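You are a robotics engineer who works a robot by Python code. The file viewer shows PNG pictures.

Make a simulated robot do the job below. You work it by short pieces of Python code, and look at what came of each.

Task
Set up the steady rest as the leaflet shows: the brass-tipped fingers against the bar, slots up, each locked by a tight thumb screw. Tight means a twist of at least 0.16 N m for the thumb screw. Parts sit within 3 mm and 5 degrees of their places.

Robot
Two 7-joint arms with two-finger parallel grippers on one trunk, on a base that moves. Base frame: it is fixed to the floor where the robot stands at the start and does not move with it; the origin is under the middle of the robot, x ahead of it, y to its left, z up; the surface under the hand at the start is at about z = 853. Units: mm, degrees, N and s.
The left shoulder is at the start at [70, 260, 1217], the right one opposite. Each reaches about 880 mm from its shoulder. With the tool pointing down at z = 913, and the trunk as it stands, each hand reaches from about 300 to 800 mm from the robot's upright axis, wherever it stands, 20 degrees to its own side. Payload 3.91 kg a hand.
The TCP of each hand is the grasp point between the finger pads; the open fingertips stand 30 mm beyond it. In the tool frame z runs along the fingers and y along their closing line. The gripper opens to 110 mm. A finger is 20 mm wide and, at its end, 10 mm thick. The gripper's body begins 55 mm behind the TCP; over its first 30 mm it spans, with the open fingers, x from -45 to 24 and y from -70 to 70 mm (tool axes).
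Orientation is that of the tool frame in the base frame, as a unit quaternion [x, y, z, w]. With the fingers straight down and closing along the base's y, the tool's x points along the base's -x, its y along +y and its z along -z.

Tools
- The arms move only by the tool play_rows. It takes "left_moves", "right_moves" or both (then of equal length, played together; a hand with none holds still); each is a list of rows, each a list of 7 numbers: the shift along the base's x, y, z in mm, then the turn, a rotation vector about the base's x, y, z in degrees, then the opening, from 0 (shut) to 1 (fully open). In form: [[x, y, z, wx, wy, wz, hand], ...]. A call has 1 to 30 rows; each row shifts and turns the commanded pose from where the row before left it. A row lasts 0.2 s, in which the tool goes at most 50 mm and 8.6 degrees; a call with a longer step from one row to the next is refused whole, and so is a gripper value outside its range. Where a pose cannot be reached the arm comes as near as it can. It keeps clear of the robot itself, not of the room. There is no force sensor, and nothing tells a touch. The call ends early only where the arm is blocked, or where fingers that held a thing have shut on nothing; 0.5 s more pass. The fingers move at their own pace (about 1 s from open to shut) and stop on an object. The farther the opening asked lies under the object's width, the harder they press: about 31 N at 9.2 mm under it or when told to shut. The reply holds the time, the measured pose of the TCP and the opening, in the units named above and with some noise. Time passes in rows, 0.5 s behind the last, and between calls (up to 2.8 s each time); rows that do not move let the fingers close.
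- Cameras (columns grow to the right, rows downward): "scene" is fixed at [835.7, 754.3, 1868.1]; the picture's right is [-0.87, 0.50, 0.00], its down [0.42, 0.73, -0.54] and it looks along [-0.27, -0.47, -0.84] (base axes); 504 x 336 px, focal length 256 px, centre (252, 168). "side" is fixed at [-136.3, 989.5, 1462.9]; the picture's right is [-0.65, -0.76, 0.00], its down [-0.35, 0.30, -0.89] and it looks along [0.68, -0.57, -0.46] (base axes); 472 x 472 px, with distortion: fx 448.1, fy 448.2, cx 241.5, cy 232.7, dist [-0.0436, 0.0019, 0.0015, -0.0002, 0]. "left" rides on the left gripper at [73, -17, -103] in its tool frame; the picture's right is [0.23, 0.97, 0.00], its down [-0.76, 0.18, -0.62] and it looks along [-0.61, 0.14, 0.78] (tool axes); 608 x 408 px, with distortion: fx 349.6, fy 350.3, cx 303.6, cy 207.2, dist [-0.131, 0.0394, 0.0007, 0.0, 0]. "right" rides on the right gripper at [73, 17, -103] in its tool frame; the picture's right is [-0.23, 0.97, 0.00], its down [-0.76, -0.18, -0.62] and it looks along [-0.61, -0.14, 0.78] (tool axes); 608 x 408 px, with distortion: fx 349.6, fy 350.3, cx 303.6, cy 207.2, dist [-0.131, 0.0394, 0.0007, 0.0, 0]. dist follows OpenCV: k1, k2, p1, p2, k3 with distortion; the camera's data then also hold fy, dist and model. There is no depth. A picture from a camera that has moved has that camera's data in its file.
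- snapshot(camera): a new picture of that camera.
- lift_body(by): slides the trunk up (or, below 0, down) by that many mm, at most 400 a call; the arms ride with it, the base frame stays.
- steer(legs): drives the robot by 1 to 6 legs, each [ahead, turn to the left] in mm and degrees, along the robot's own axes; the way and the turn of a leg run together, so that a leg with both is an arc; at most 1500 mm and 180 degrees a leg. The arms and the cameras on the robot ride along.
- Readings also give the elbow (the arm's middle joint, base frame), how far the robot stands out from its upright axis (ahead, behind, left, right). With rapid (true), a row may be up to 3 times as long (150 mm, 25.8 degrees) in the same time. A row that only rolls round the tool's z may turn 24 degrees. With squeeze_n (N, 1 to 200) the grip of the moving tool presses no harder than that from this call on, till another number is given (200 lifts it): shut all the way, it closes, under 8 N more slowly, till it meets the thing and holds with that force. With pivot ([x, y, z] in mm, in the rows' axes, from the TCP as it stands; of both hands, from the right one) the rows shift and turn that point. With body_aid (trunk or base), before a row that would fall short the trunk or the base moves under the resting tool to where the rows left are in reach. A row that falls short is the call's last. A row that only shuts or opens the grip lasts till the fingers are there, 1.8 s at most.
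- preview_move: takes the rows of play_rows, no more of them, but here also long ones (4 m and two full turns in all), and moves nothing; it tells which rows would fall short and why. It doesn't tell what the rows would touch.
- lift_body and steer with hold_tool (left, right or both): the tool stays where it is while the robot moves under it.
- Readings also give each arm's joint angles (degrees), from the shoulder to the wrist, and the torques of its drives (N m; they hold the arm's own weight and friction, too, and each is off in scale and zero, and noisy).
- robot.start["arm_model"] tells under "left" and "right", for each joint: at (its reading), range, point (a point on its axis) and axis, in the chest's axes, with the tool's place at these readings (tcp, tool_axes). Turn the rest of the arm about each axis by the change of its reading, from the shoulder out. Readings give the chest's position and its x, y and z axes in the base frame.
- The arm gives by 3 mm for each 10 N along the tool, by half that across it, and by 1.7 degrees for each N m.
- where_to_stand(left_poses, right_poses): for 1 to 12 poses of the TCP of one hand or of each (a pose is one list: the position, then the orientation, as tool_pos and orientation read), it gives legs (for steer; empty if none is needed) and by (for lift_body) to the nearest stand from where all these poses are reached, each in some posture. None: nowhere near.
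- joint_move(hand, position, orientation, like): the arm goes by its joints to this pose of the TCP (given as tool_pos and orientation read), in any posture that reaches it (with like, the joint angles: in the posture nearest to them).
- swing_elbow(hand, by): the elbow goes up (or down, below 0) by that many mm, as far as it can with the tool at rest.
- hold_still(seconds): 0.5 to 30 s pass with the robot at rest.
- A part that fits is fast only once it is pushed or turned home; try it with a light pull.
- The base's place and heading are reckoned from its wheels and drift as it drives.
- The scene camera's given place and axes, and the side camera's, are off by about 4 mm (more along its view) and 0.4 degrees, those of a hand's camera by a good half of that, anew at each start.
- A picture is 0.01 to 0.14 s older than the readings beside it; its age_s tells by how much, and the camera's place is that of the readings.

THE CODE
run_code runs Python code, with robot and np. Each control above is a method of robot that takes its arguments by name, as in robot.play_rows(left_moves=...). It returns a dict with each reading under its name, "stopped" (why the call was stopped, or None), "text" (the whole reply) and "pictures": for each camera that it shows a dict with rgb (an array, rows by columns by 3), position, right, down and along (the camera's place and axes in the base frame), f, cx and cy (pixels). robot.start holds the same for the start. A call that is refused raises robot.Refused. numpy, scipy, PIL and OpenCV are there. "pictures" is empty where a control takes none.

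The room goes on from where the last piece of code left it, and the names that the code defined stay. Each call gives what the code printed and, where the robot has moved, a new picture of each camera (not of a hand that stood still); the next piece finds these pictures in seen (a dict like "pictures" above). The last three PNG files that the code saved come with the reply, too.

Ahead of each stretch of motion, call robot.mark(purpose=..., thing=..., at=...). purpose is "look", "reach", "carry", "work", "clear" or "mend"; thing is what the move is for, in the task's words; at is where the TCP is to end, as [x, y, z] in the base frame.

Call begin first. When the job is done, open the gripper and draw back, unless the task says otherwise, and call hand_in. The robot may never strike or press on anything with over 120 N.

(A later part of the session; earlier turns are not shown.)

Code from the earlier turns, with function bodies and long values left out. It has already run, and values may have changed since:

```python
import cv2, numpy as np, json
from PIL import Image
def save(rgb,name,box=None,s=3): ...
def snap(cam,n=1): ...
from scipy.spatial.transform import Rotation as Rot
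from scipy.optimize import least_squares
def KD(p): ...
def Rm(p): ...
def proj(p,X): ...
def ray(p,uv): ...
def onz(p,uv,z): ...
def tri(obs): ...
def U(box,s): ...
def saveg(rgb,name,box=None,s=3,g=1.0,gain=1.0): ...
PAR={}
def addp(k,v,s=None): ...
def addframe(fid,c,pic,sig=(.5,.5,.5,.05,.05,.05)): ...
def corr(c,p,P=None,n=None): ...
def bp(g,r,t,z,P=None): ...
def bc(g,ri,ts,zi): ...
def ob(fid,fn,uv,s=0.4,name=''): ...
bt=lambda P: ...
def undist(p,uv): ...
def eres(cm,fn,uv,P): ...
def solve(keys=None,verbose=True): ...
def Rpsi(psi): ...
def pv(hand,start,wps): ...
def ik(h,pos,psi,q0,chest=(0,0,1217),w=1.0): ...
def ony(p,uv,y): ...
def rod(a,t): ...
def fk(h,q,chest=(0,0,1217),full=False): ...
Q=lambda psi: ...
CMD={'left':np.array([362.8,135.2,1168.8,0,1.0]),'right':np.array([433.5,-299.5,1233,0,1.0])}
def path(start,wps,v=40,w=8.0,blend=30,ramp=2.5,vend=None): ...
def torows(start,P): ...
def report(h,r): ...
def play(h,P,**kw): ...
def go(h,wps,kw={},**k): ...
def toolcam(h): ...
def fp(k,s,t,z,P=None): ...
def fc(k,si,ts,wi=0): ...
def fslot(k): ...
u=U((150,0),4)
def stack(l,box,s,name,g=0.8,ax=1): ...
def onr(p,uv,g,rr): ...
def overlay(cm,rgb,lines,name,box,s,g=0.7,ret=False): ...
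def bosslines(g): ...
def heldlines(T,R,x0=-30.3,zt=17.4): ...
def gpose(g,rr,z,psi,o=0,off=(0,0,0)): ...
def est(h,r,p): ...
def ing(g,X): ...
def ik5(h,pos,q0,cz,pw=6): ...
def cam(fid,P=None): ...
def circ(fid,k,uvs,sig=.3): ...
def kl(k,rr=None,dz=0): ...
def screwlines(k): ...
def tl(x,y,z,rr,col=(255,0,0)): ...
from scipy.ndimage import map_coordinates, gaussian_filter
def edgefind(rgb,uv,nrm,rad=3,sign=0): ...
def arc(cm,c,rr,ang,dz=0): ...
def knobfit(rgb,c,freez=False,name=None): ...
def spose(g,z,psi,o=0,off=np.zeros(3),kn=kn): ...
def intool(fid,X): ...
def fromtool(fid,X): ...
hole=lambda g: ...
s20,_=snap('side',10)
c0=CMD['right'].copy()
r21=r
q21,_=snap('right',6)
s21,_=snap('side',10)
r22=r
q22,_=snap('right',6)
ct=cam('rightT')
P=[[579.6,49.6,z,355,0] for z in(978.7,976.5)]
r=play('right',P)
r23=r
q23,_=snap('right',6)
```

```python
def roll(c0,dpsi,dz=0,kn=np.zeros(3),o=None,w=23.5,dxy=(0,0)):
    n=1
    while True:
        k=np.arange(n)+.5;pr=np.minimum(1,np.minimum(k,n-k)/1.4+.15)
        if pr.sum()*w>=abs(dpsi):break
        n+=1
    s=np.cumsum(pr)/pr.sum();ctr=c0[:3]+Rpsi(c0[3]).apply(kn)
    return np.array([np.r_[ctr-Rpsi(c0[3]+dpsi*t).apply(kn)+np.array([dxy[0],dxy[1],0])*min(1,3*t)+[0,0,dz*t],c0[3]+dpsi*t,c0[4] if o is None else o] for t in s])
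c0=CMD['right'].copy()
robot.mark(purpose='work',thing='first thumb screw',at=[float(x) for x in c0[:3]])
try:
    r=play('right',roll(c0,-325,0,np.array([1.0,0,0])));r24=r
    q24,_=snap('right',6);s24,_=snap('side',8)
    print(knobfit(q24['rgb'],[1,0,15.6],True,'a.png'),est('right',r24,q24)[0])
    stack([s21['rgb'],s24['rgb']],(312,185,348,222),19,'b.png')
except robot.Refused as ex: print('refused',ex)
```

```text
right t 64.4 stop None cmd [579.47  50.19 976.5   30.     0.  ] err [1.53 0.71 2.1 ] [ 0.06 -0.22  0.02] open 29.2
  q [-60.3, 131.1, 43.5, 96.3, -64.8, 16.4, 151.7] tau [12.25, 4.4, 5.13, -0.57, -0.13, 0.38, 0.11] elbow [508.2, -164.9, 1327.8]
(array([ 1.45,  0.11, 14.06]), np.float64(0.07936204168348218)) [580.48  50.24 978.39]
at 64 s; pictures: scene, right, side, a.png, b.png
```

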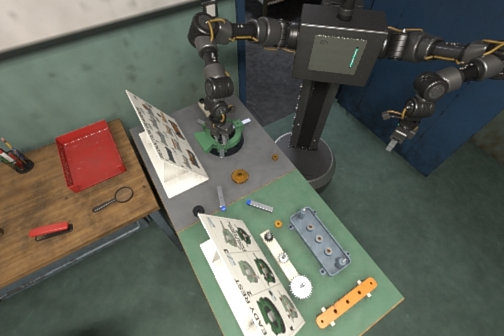

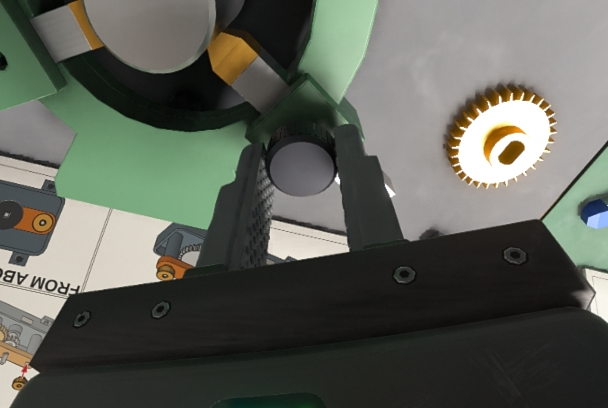

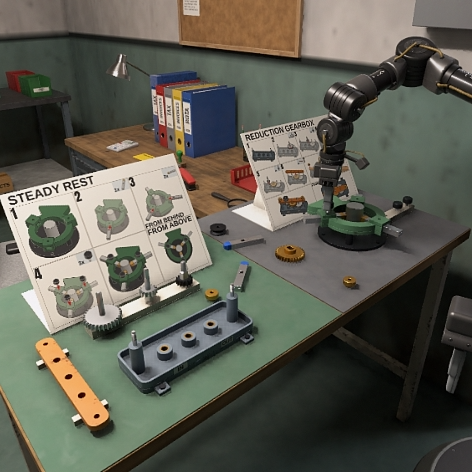

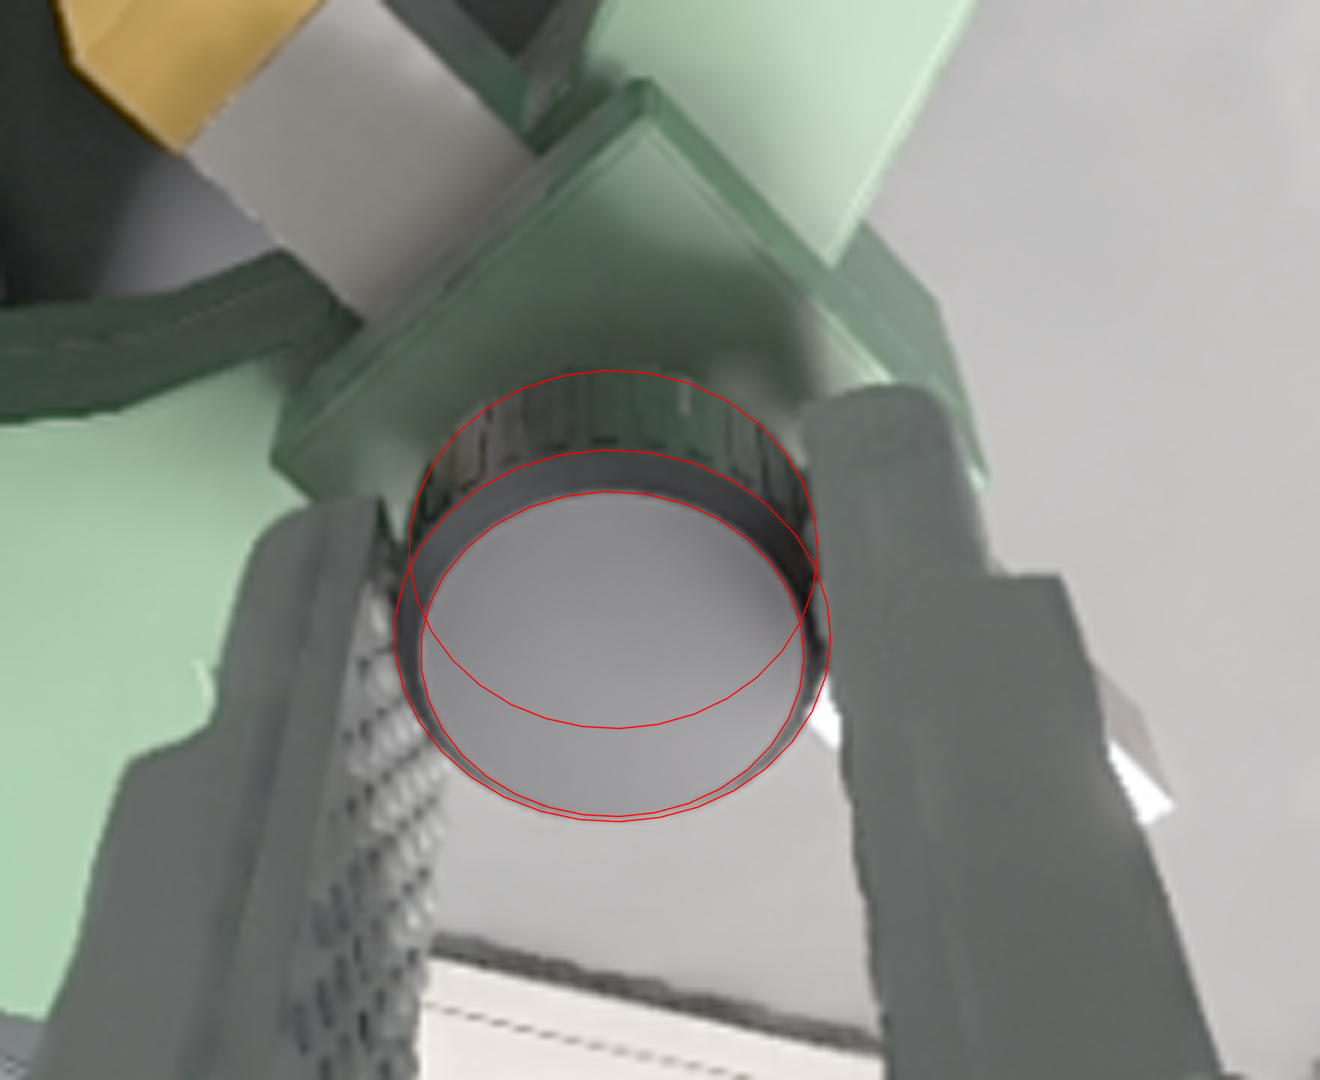

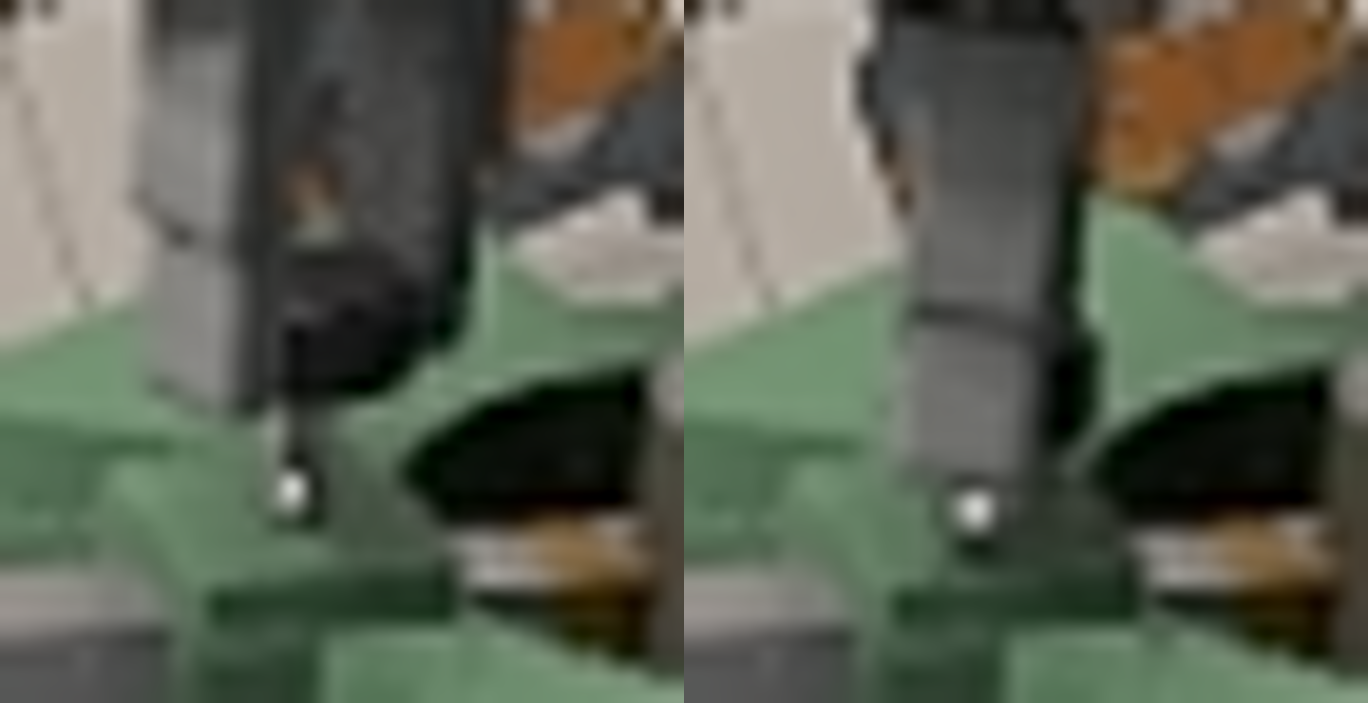

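```python
def rewind(dpsi,xy,z,o=.37):
    c0=CMD['right'].copy();c1=np.r_[c0[:4],o]
    P=roll(c1,dpsi,0,o=o,dxy=np.array(xy)-c0[:2]);P[:,2]=z
    return play('right',np.vstack([c1,P]))
def stroke(dpsi,dz,**kw):
    c0=CMD['right'].copy();c1=np.r_[c0[:4],0]
    return play('right',np.vstack([c1,roll(c1,dpsi,dz,**kw)]))
r=rewind(325,(578.5,49.3),978.3);r25=r
q25,_=snap('right',6);s25,_=snap('side',8)
k,e=knobfit(q25['rgb'],[0,0,15],False,'a.png');print(k,e,knobfit(q25['rgb'],k,True),est('right',r25,q25)[0])
if np.linalg.norm(k[:2])<1.6:
    r=stroke(-325,-1.8);r26=r
    q26,_=snap('right',6)
    print(knobfit(q26['rgb'],[0,0,15],True,'b.png'),est('right',r26,q26)[0])
saveg(s25['rgb'],'c.png',(312,185,348,222),19)
```

```text
right t 68.4 stop None cmd [578.5   49.3  978.3  355.     0.37] err [ 0.6  1.5 -0.5] [ 0.22 -0.24  0.07] open 40.4
  q [-50.1, 142.7, 16.2, 99.7, -39.7, 23.1, -164.2] tau [14.87, 5.41, 4.1, -2.76, -0.09, -0.05, 0.1] elbow [477.9, -119.8, 1390.3]
[-0.13 -0.91 15.  ] 0.1998914728294004 (array([-0.64, -1.  , 15.83]), np.float64(0.17846688588085635)) [579.61  50.64 978.17]
right t 72.6 stop None cmd [578.5  49.3 976.5  30.    0. ] err [ 1.6 -0.2 -0.7] [ 0.17 -0.19  0.02] open 29.1
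  q [-60.4, 131.0, 43.7, 96.7, -64.8, 15.9, 152.1] tau [12.63, 4.94, 5.57, -0.28, -0.14, 0.56, 0.13] elbow [509.4, -163.0, 1326.5]
(array([ 0.66,  0.07, 13.93]), np.float64(0.058061415254952925)) [579.75  49.47 976.67]
at 73 s; pictures: scene, side, a.png, b.png, c.png
```

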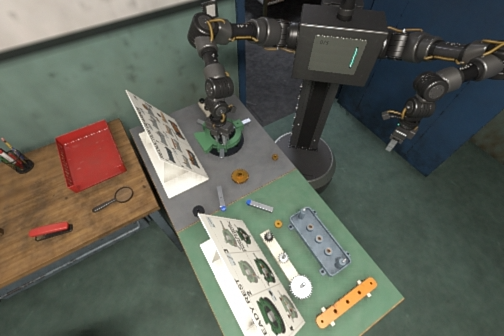

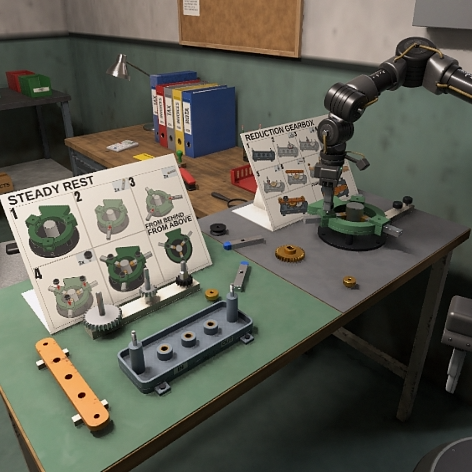

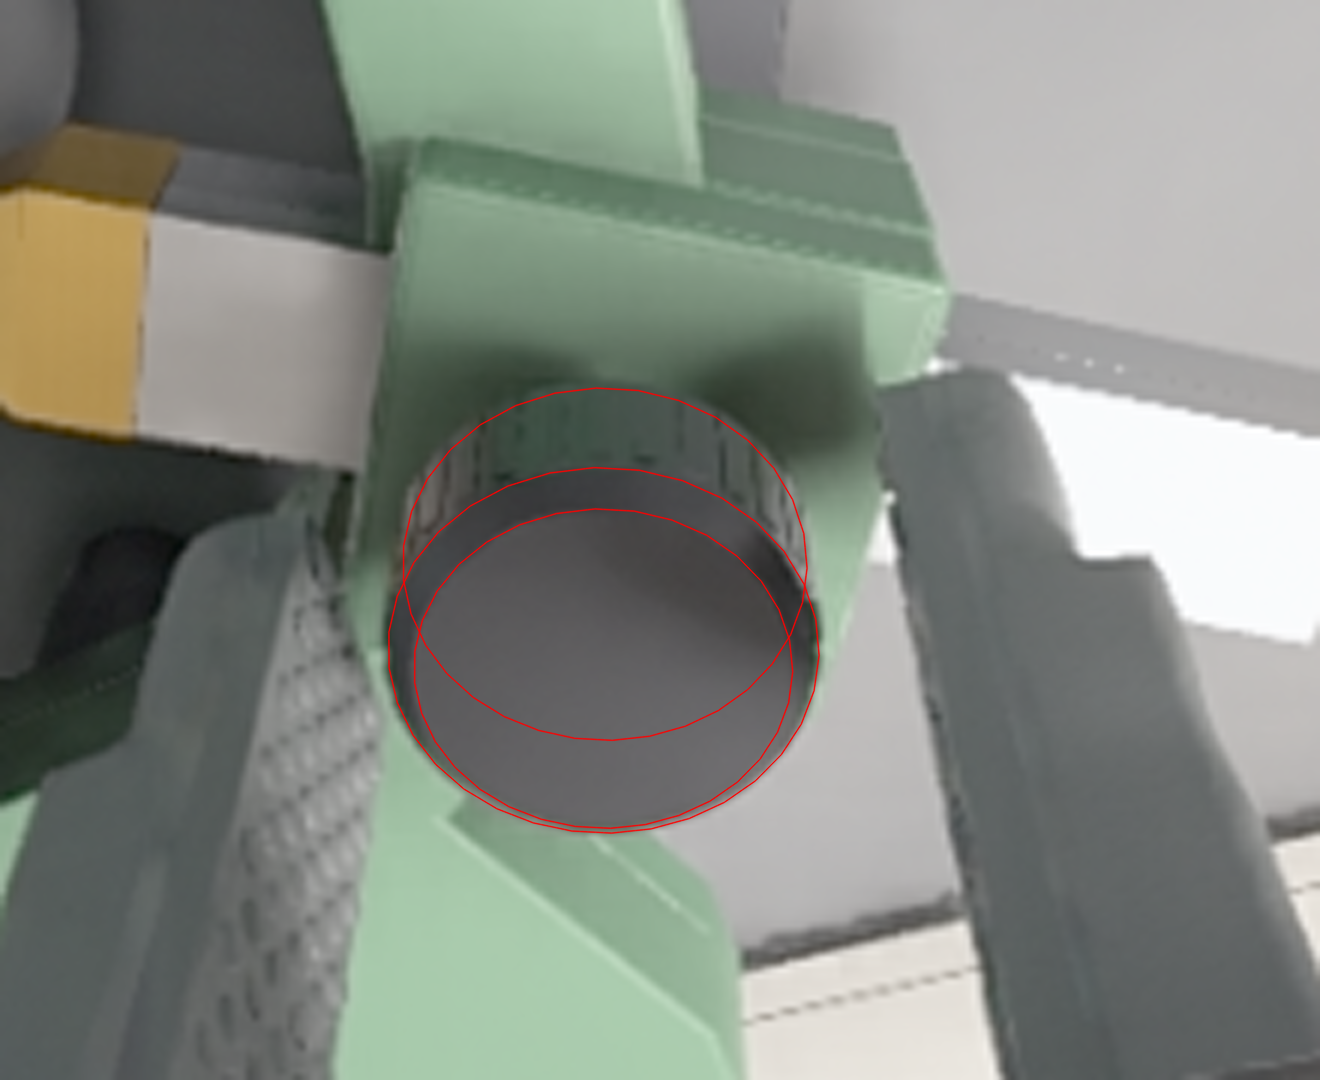

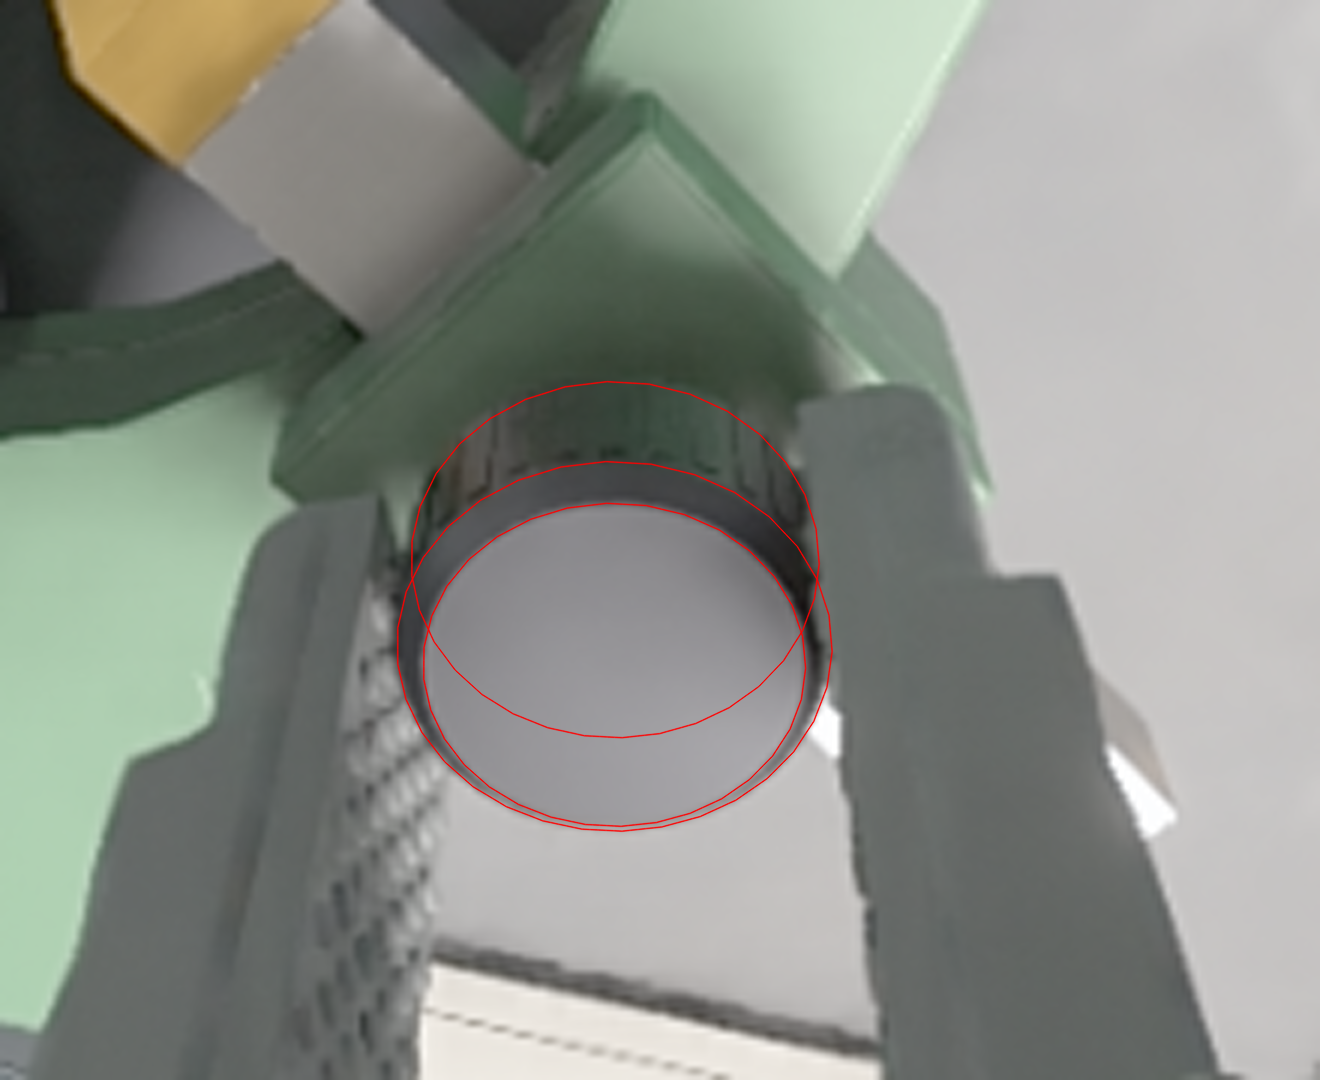

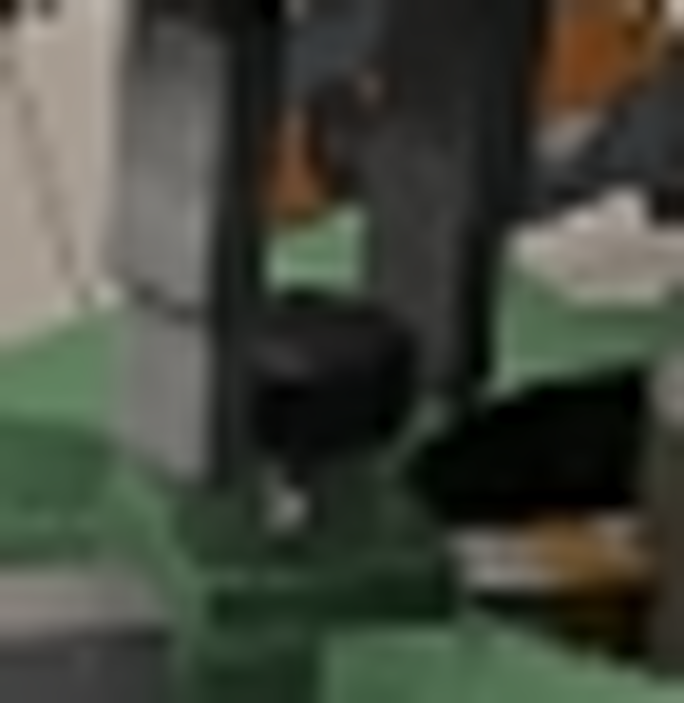

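```python
def knurl(rgb,c):
    ct=cam('rightT');an=np.radians(np.arange(-60,85,.25));zs=np.arange(0,15,.1)
    A,Z=np.meshgrid(an,zs);uv=proj(ct,np.c_[c[0]+15.1*np.cos(A.ravel()),c[1]+15.1*np.sin(A.ravel()),c[2]+Z.ravel()])
    im=map_coordinates(np.asarray(rgb,float).mean(2),[uv[:,1],uv[:,0]],order=3).reshape(A.shape)
    im=np.log(im+8);im=im-gaussian_filter(im,(0,25));return np.clip(128+im*330,0,255)
def knurls(l,name):
    im=np.vstack([knurl(q['rgb'],knobfit(q['rgb'],[0,0,15],False)[0]) for q in l]).astype(np.uint8)
    Image.fromarray(cv2.resize(im,None,fx=2,fy=1)).save(name)
r=rewind(325,(578.3,49.0),976.8);r27=r
q27,_=snap('right',8)
k,e=knobfit(q27['rgb'],[0,0,15],False);print(k,e,est('right',r27,q27)[0])
r=stroke(-319,-1.5);r28=r
q28,_=snap('right',8)
print(knobfit(q28['rgb'],[0,0,15],True,'b.png'),est('right',r28,q28)[0])
knurls([q23,q24,q25,q26,q27,q28],'a.png')
```

```text
right t 76.5 stop None cmd [578.3   49.   976.8  355.     0.37] err [ 1.6 -0.3  1.6] [ 0.11 -0.12  0.53] open 41.0
  q [-50.2, 142.4, 16.4, 99.8, -40.0, 23.1, -164.7] tau [14.99, 5.79, 3.82, -2.48, -0.1, 0.06, 0.1] elbow [481.4, -125.8, 1389.9]
[-0.01  0.78 15.  ] 0.19695387364339156 [580.07  48.48 978.35]
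right t 80.9 stop None cmd [578.3  49.  975.3  36.    0. ] err [1.4 1.3 0.2] [ 0.04 -0.11  0.  ] open 29.2
  q [-60.5, 131.0, 43.3, 96.7, -64.3, 15.8, 146.2] tau [14.12, 4.84, 5.42, -0.12, -0.3, 0.55, 0.09] elbow [509.0, -166.0, 1326.7]
(array([ 0.78,  0.11, 13.83]), np.float64(0.06694230610563008)) [579.72  49.72 975.47]
at 81 s; pictures: scene, right, side, b.png, a.png
```

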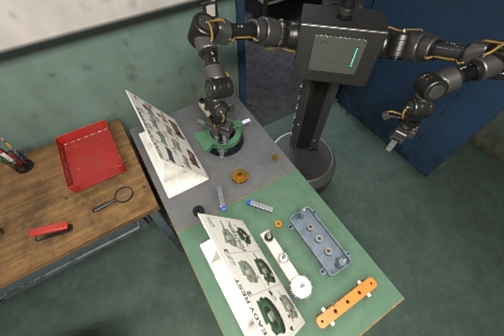

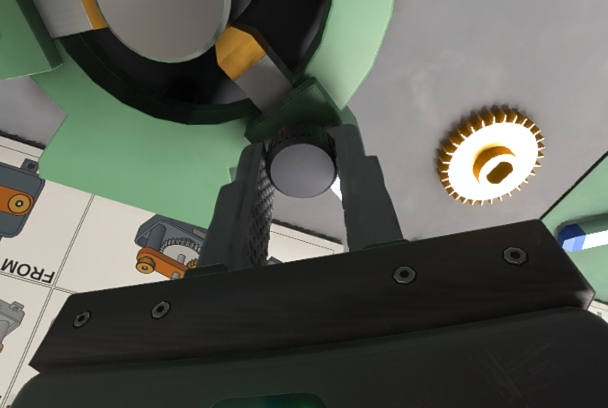

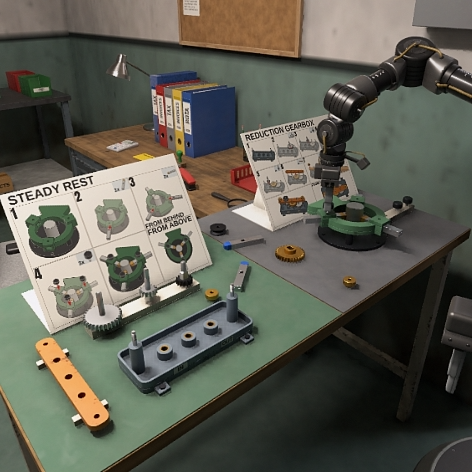

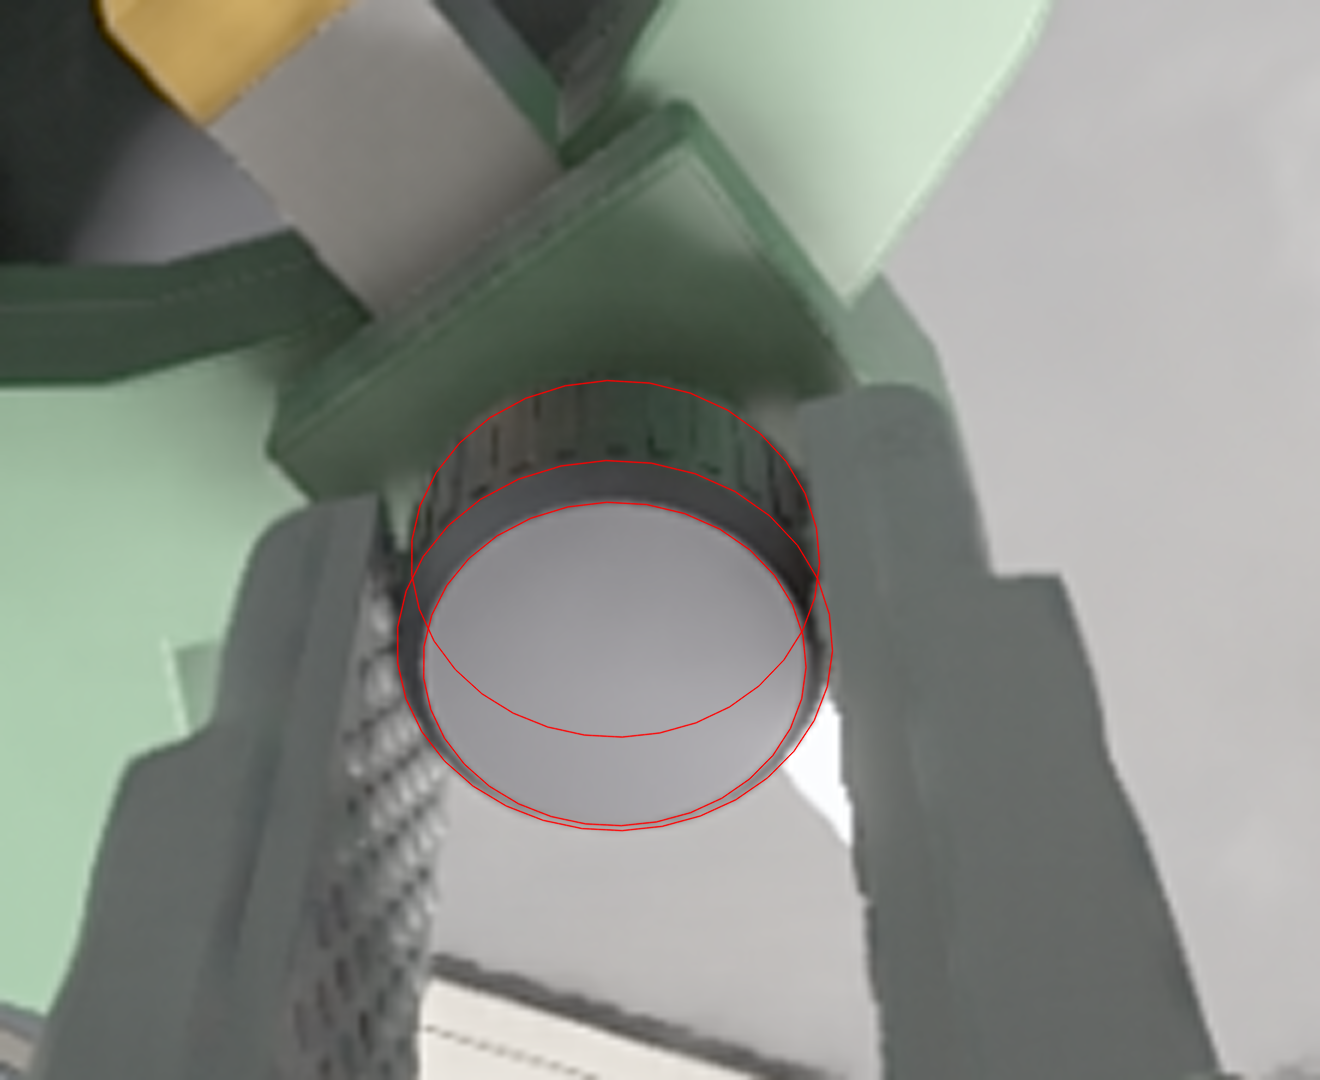

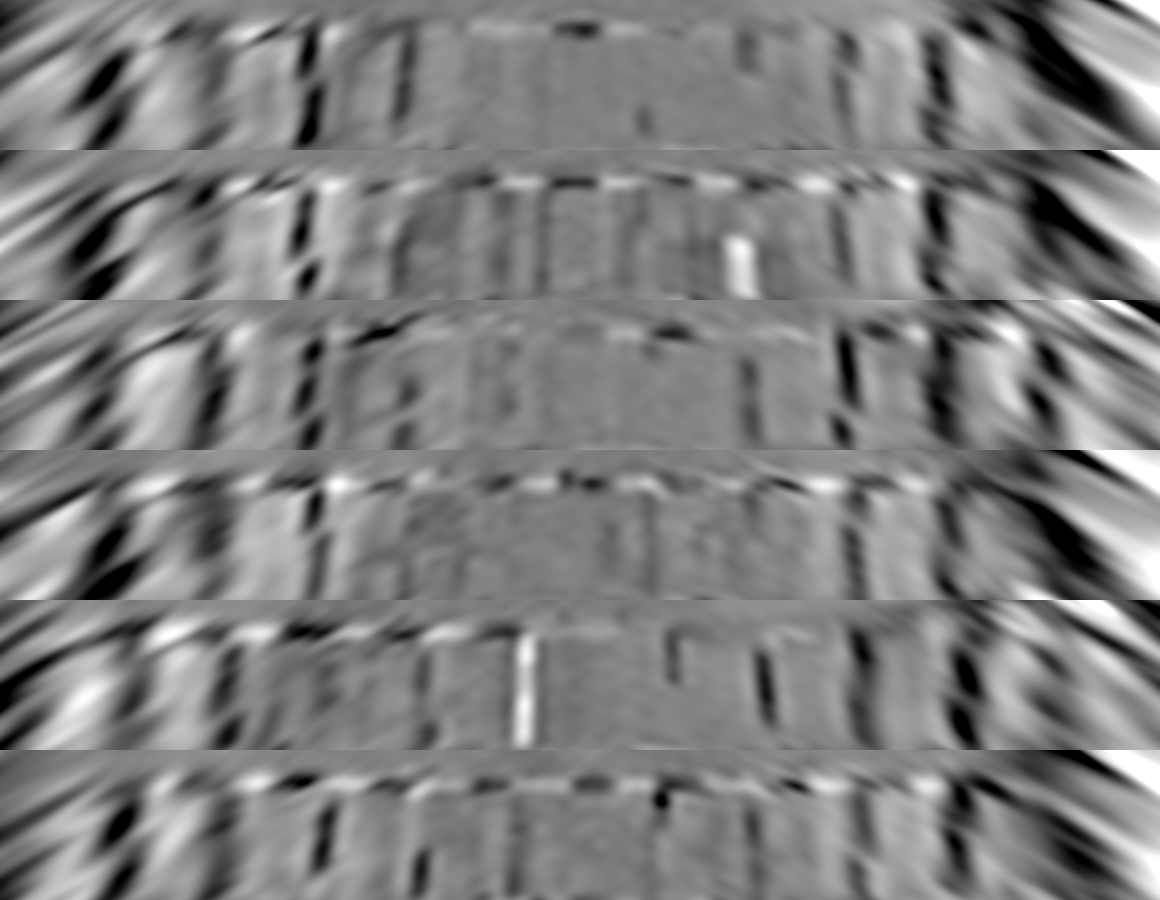

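```python
r=rewind(319,(578.3,49.1),975.3);r29=r
q29,_=snap('right',8)
k,e=knobfit(q29['rgb'],[0,0,15],False);print(k,e,est('right',r29,q29)[0])
r=stroke(-319,-1.2);r30=r
q30,_=snap('right',8)
print(knobfit(q30['rgb'],[0,0,15],True,'b.png'),est('right',r30,q30)[0])
knurls([q28,q29,q30],'a.png')
```

```text
right t 84.8 stop None cmd [578.3   49.1  975.3  355.     0.37] err [ 1.7 -0.7 -1.3] [ 0.11 -0.    0.07] open 40.7
  q [-50.6, 142.5, 16.4, 99.7, -39.7, 22.9, -164.3] tau [14.7, 6.16, 4.11, -2.88, -0.15, 0.04, 0.11] elbow [478.3, -121.5, 1386.0]
[-1.35  0.15 15.  ] 0.2791533148829677 [579.73  48.41 974.22]
right t 89.1 stop None cmd [578.3  49.1 974.1  36.    0. ] err [ 1.6 -0.3 -0.3] [ 0.29 -0.15  0.22] open 29.3
  q [-60.2, 131.2, 42.6, 96.8, -63.7, 16.1, 146.2] tau [14.29, 4.83, 5.88, -1.88, -0.13, -0.08, 0.08] elbow [510.1, -162.7, 1327.7]
(array([ 0.06,  0.15, 13.21]), np.float64(0.042731711404850464)) [579.15  49.28 973.93]
at 89 s; pictures: scene, side, b.png, a.png
```

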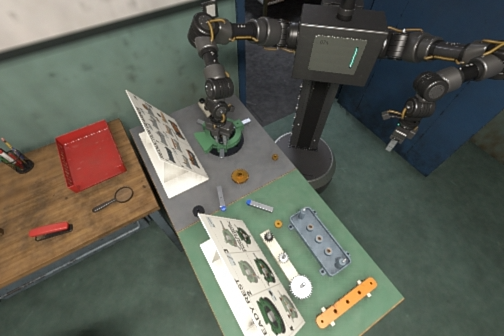

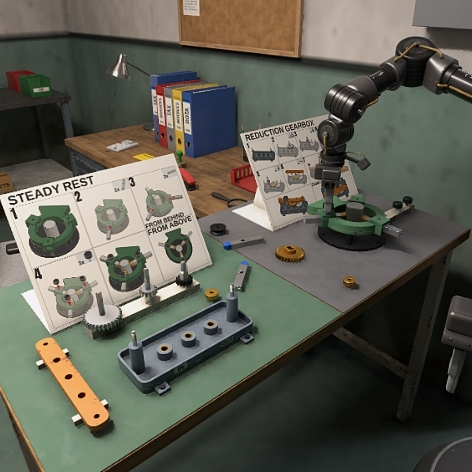

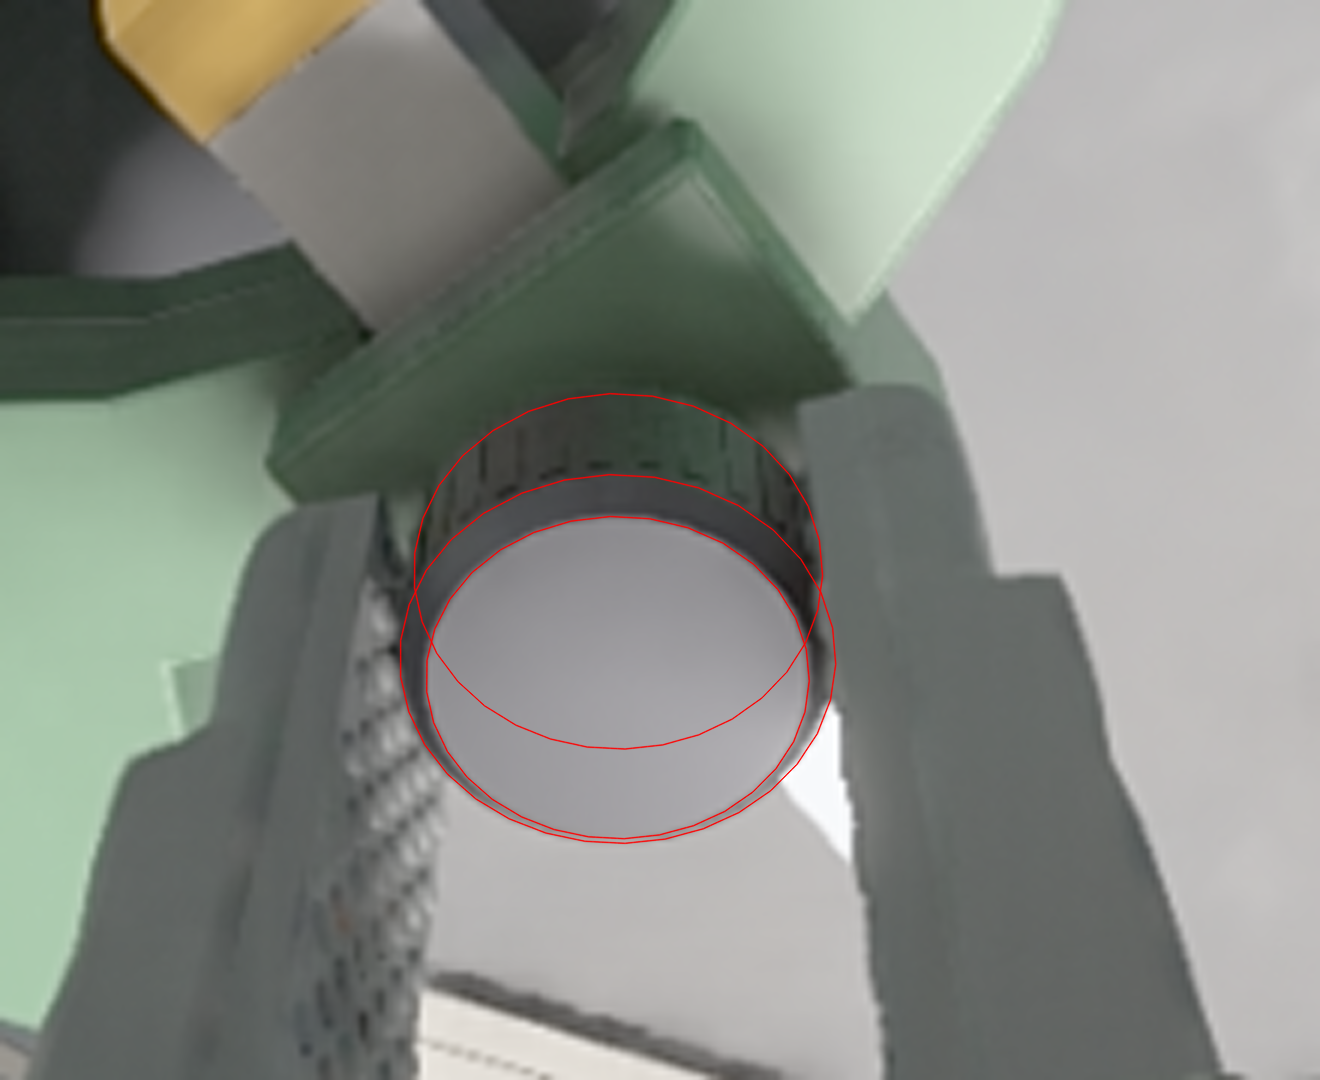

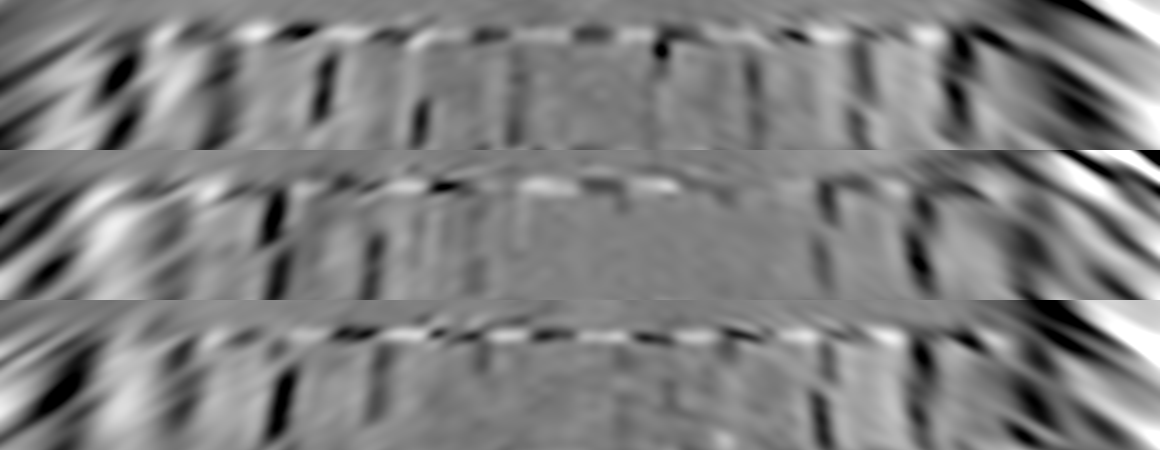

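```python
r=rewind(319,(578.3,49.2),974.8);r31=r
q31,_=snap('right',8)
k,e=knobfit(q31['rgb'],[0,0,15],False);print(k,e,est('right',r31,q31)[0])
r=stroke(-319,-1.0);r32=r
q32,_=snap('right',8)
print(knobfit(q32['rgb'],[0,0,15],True,'b.png'),est('right',r32,q32)[0])
knurls([q30,q31,q32],'a.png')
```

```text
right t 93.1 stop None cmd [578.3   49.2  974.8  355.     0.37] err [ 0.7 -0.9  0.3] [ 0.22 -0.24  0.07] open 40.0
  q [-50.2, 142.9, 15.6, 99.9, -38.9, 22.9, -163.8] tau [14.5, 6.17, 3.94, -3.03, -0.02, 0.01, 0.03] elbow [480.3, -118.1, 1389.7]
[ 0.16  0.58 15.  ] 0.2839371103942092 [579.09  48.33 975.36]
right t 97.5 stop None cmd [578.3  49.2 973.8  36.    0. ] err [2.2 0.6 0.7] [0.11 0.04 0.11] open 29.2
  q [-60.6, 131.2, 43.1, 96.6, -64.2, 16.0, 146.0] tau [14.47, 5.02, 6.01, -1.82, -0.02, 0.03, 0.15] elbow [509.4, -162.1, 1329.3]
(array([ 0.54,  0.14, 13.29]), np.float64(0.04130068762379925)) [579.81  50.28 974.27]
at 97 s; pictures: scene, side, b.png, a.png
```

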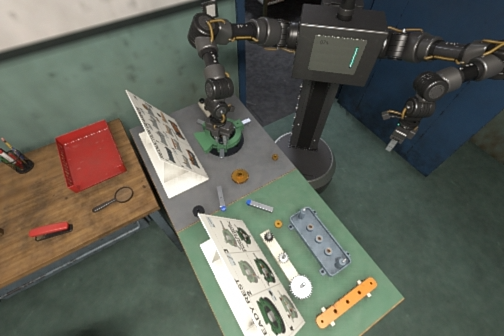

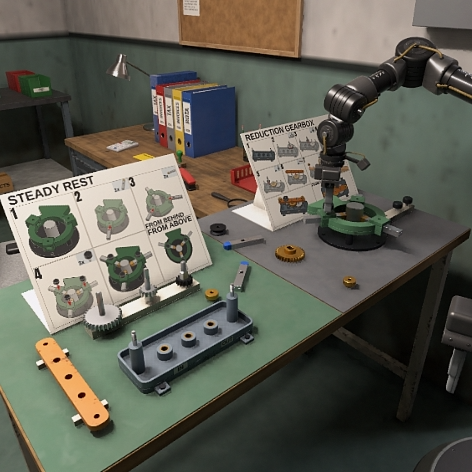

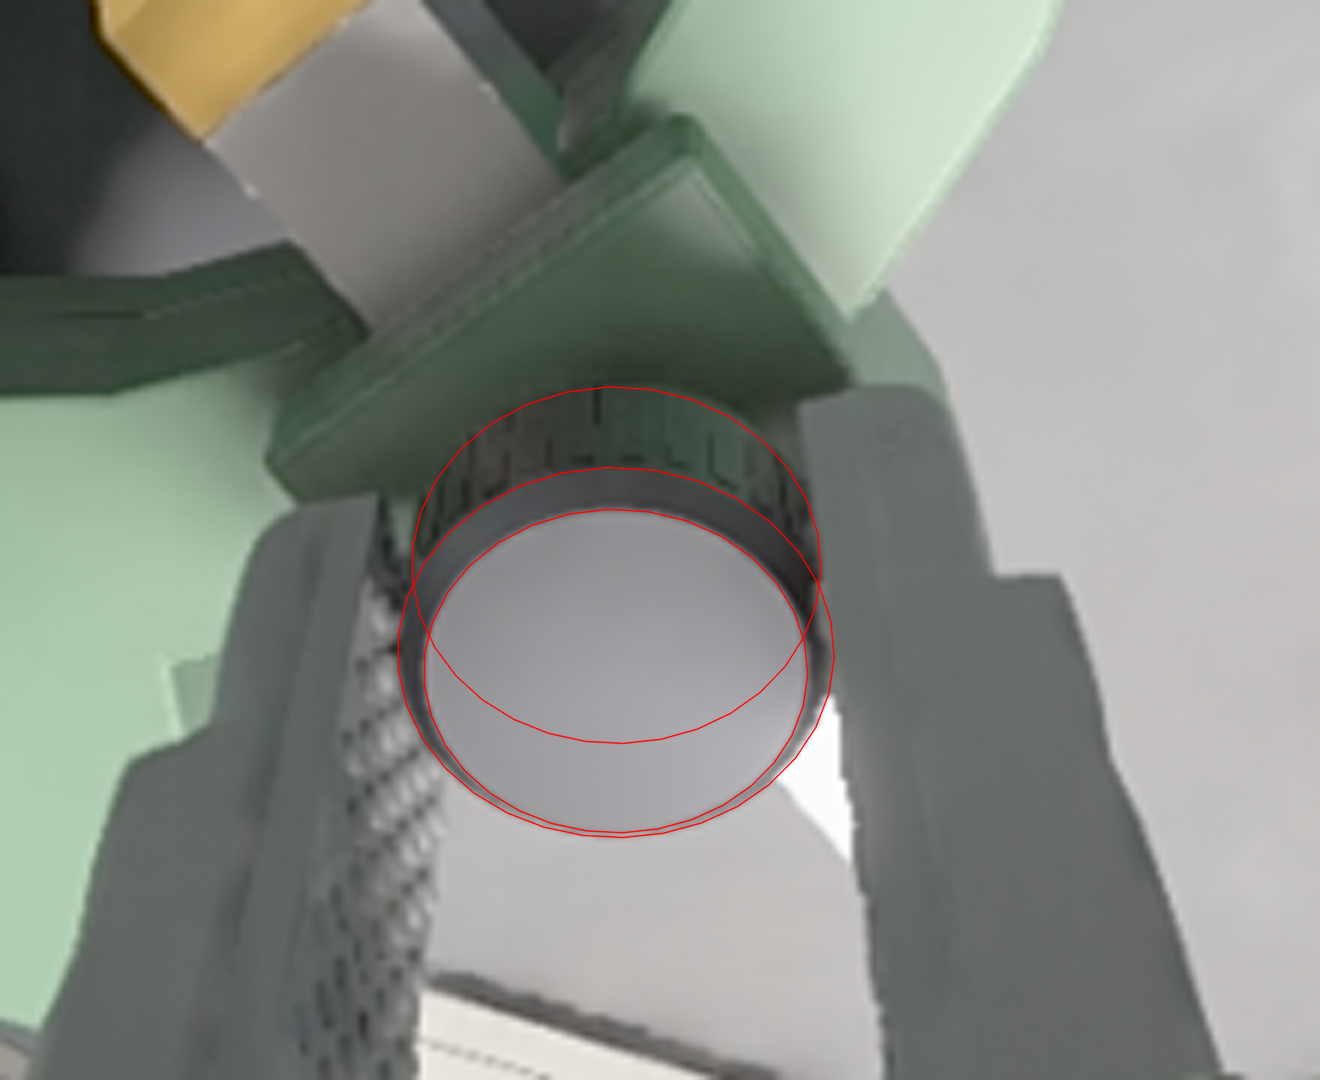

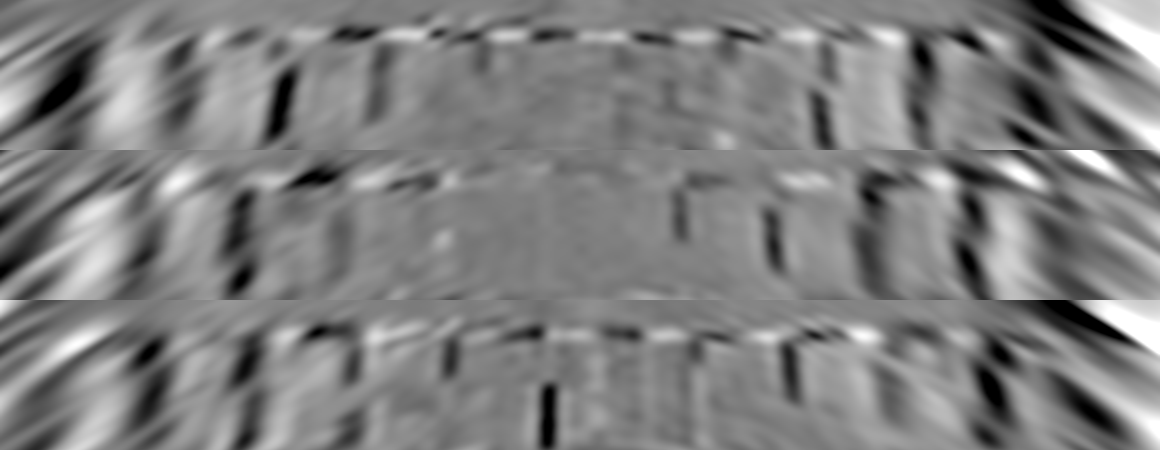

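```python
def ringtop(): return PAR['boss'][4]-6.0
def relheight(q,g,name=None):
    # camera shift from the boss's top edges (height from readings), then knob height on the hole's axis
    cm=corr('right',q);rh,ro,ri,hw,top,bot=PAR['boss']
    return cm
def track(qa,qb,ptsz):
    ga,gb=[np.clip(np.sqrt(np.asarray(q['rgb'],float)[...,1]/np.asarray(q['rgb'],float)[100:200,60:200,1].mean())*170,0,255).astype(np.uint8) for q in(qa,qb)]
    ca,cb=corr('right',qa),corr('right',qb)
    X=np.array([onz(ca,p[:2],p[2]) for p in ptsz]);p0=np.array([p[:2] for p in ptsz],np.float32);p1=proj(cb,X).astype(np.float32)
    p1,st,er=cv2.calcOpticalFlowPyrLK(ga,gb,p0,p1,winSize=(13,13),maxLevel=1,flags=cv2.OPTFLOW_USE_INITIAL_FLOW)
    def mk(x):
        c=dict(cb);c['position']=cb['position']+x[:3];Rr=Rot.from_rotvec(np.radians(x[3:]))
        for k in('right','down','along'):c[k]=Rr.apply(cb[k])
        return c
    s=least_squares(lambda x:np.r_[(proj(mk(x),X)-p1).ravel()/.15,x[:3]/.8,x[3:]/.15],np.zeros(6),loss='soft_l1')
    return mk(s.x),np.median(abs(s.fun[:-6]))*.15
v=U((200,60),6);zb=PAR['zt'][0]+PAR['boss'][4]
g30=np.clip(np.sqrt(q30['rgb'][...,1]/255)*255,0,255).astype(np.uint8)
ptsz=[(*v(693,170),zb),(*v(266,463),zb),(*v(847,322),zb-6),(*v(688,119),zb-6),(*v(165,662),zb-6),(38,180,zb-6),(68,115,zb-6),(*v(110,398),zb-6),(499,173,876),(*v(205,142),zb-12),(41,153,zb-6)]
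for n,q in(('23',q23),('24',q24),('26',q26),('28',q28),('30',q30),('32',q32)):
    if n=='23':continue
    cm,e=track(q30,q,ptsz)
    k,_=knobfit(q['rgb'],[0,0,14],True);uv=proj(cam('rightT'),k)[0];d=ray(cm,uv);h=hole('C')
    t=((h-cm['position'])[:2]@d[:2])/(d[:2]@d[:2]);print(n,round(e,2),cm['position']+t*d-h)
```

```text
24 0.9 [-0.19  0.58 31.56]
26 0.82 [-0.23  0.72 30.2 ]
28 0.13 [-0.28  0.69 26.95]
30 0.0 [-0.28  0.66 25.83]
32 0.11 [-0.27  0.65 25.24]
at 97 s; pictures: none, as the robot has not moved
```

```python
c0=CMD['right'].copy()
r=play('right',[c0+[0,0,0,-6,0],c0+[0,0,0,-18,0]]);r33=r
q33,_=snap('right',8)
print(knobfit(q33['rgb'],[0,0,15],True,'b.png'),est('right',r33,q33)[0])
knurls([q31,q32,q33],'a.png')
T,R=est('right',r33,q33);print(np.degrees((R*Rpsi(CMD['right'][3]).inv()).as_rotvec()))
```

```text
right t 98.3 stop None cmd [578.3  49.2 973.8  18.    0. ] err [2.  0.4 0.6] [0.11 0.02 0.42] open 29.3
  q [-61.4, 130.6, 44.8, 96.5, -65.4, 15.5, 163.3] tau [14.76, 4.86, 5.8, -1.1, -0.13, 0.06, 0.27] elbow [510.6, -163.6, 1321.3]
(array([-0.13, -0.  , 13.93]), np.float64(0.04395987519343782)) [579.24  49.39 973.98]
[ 0.12 -0.01  0.42]
at 98 s; pictures: scene, right, side, b.png, a.png
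```

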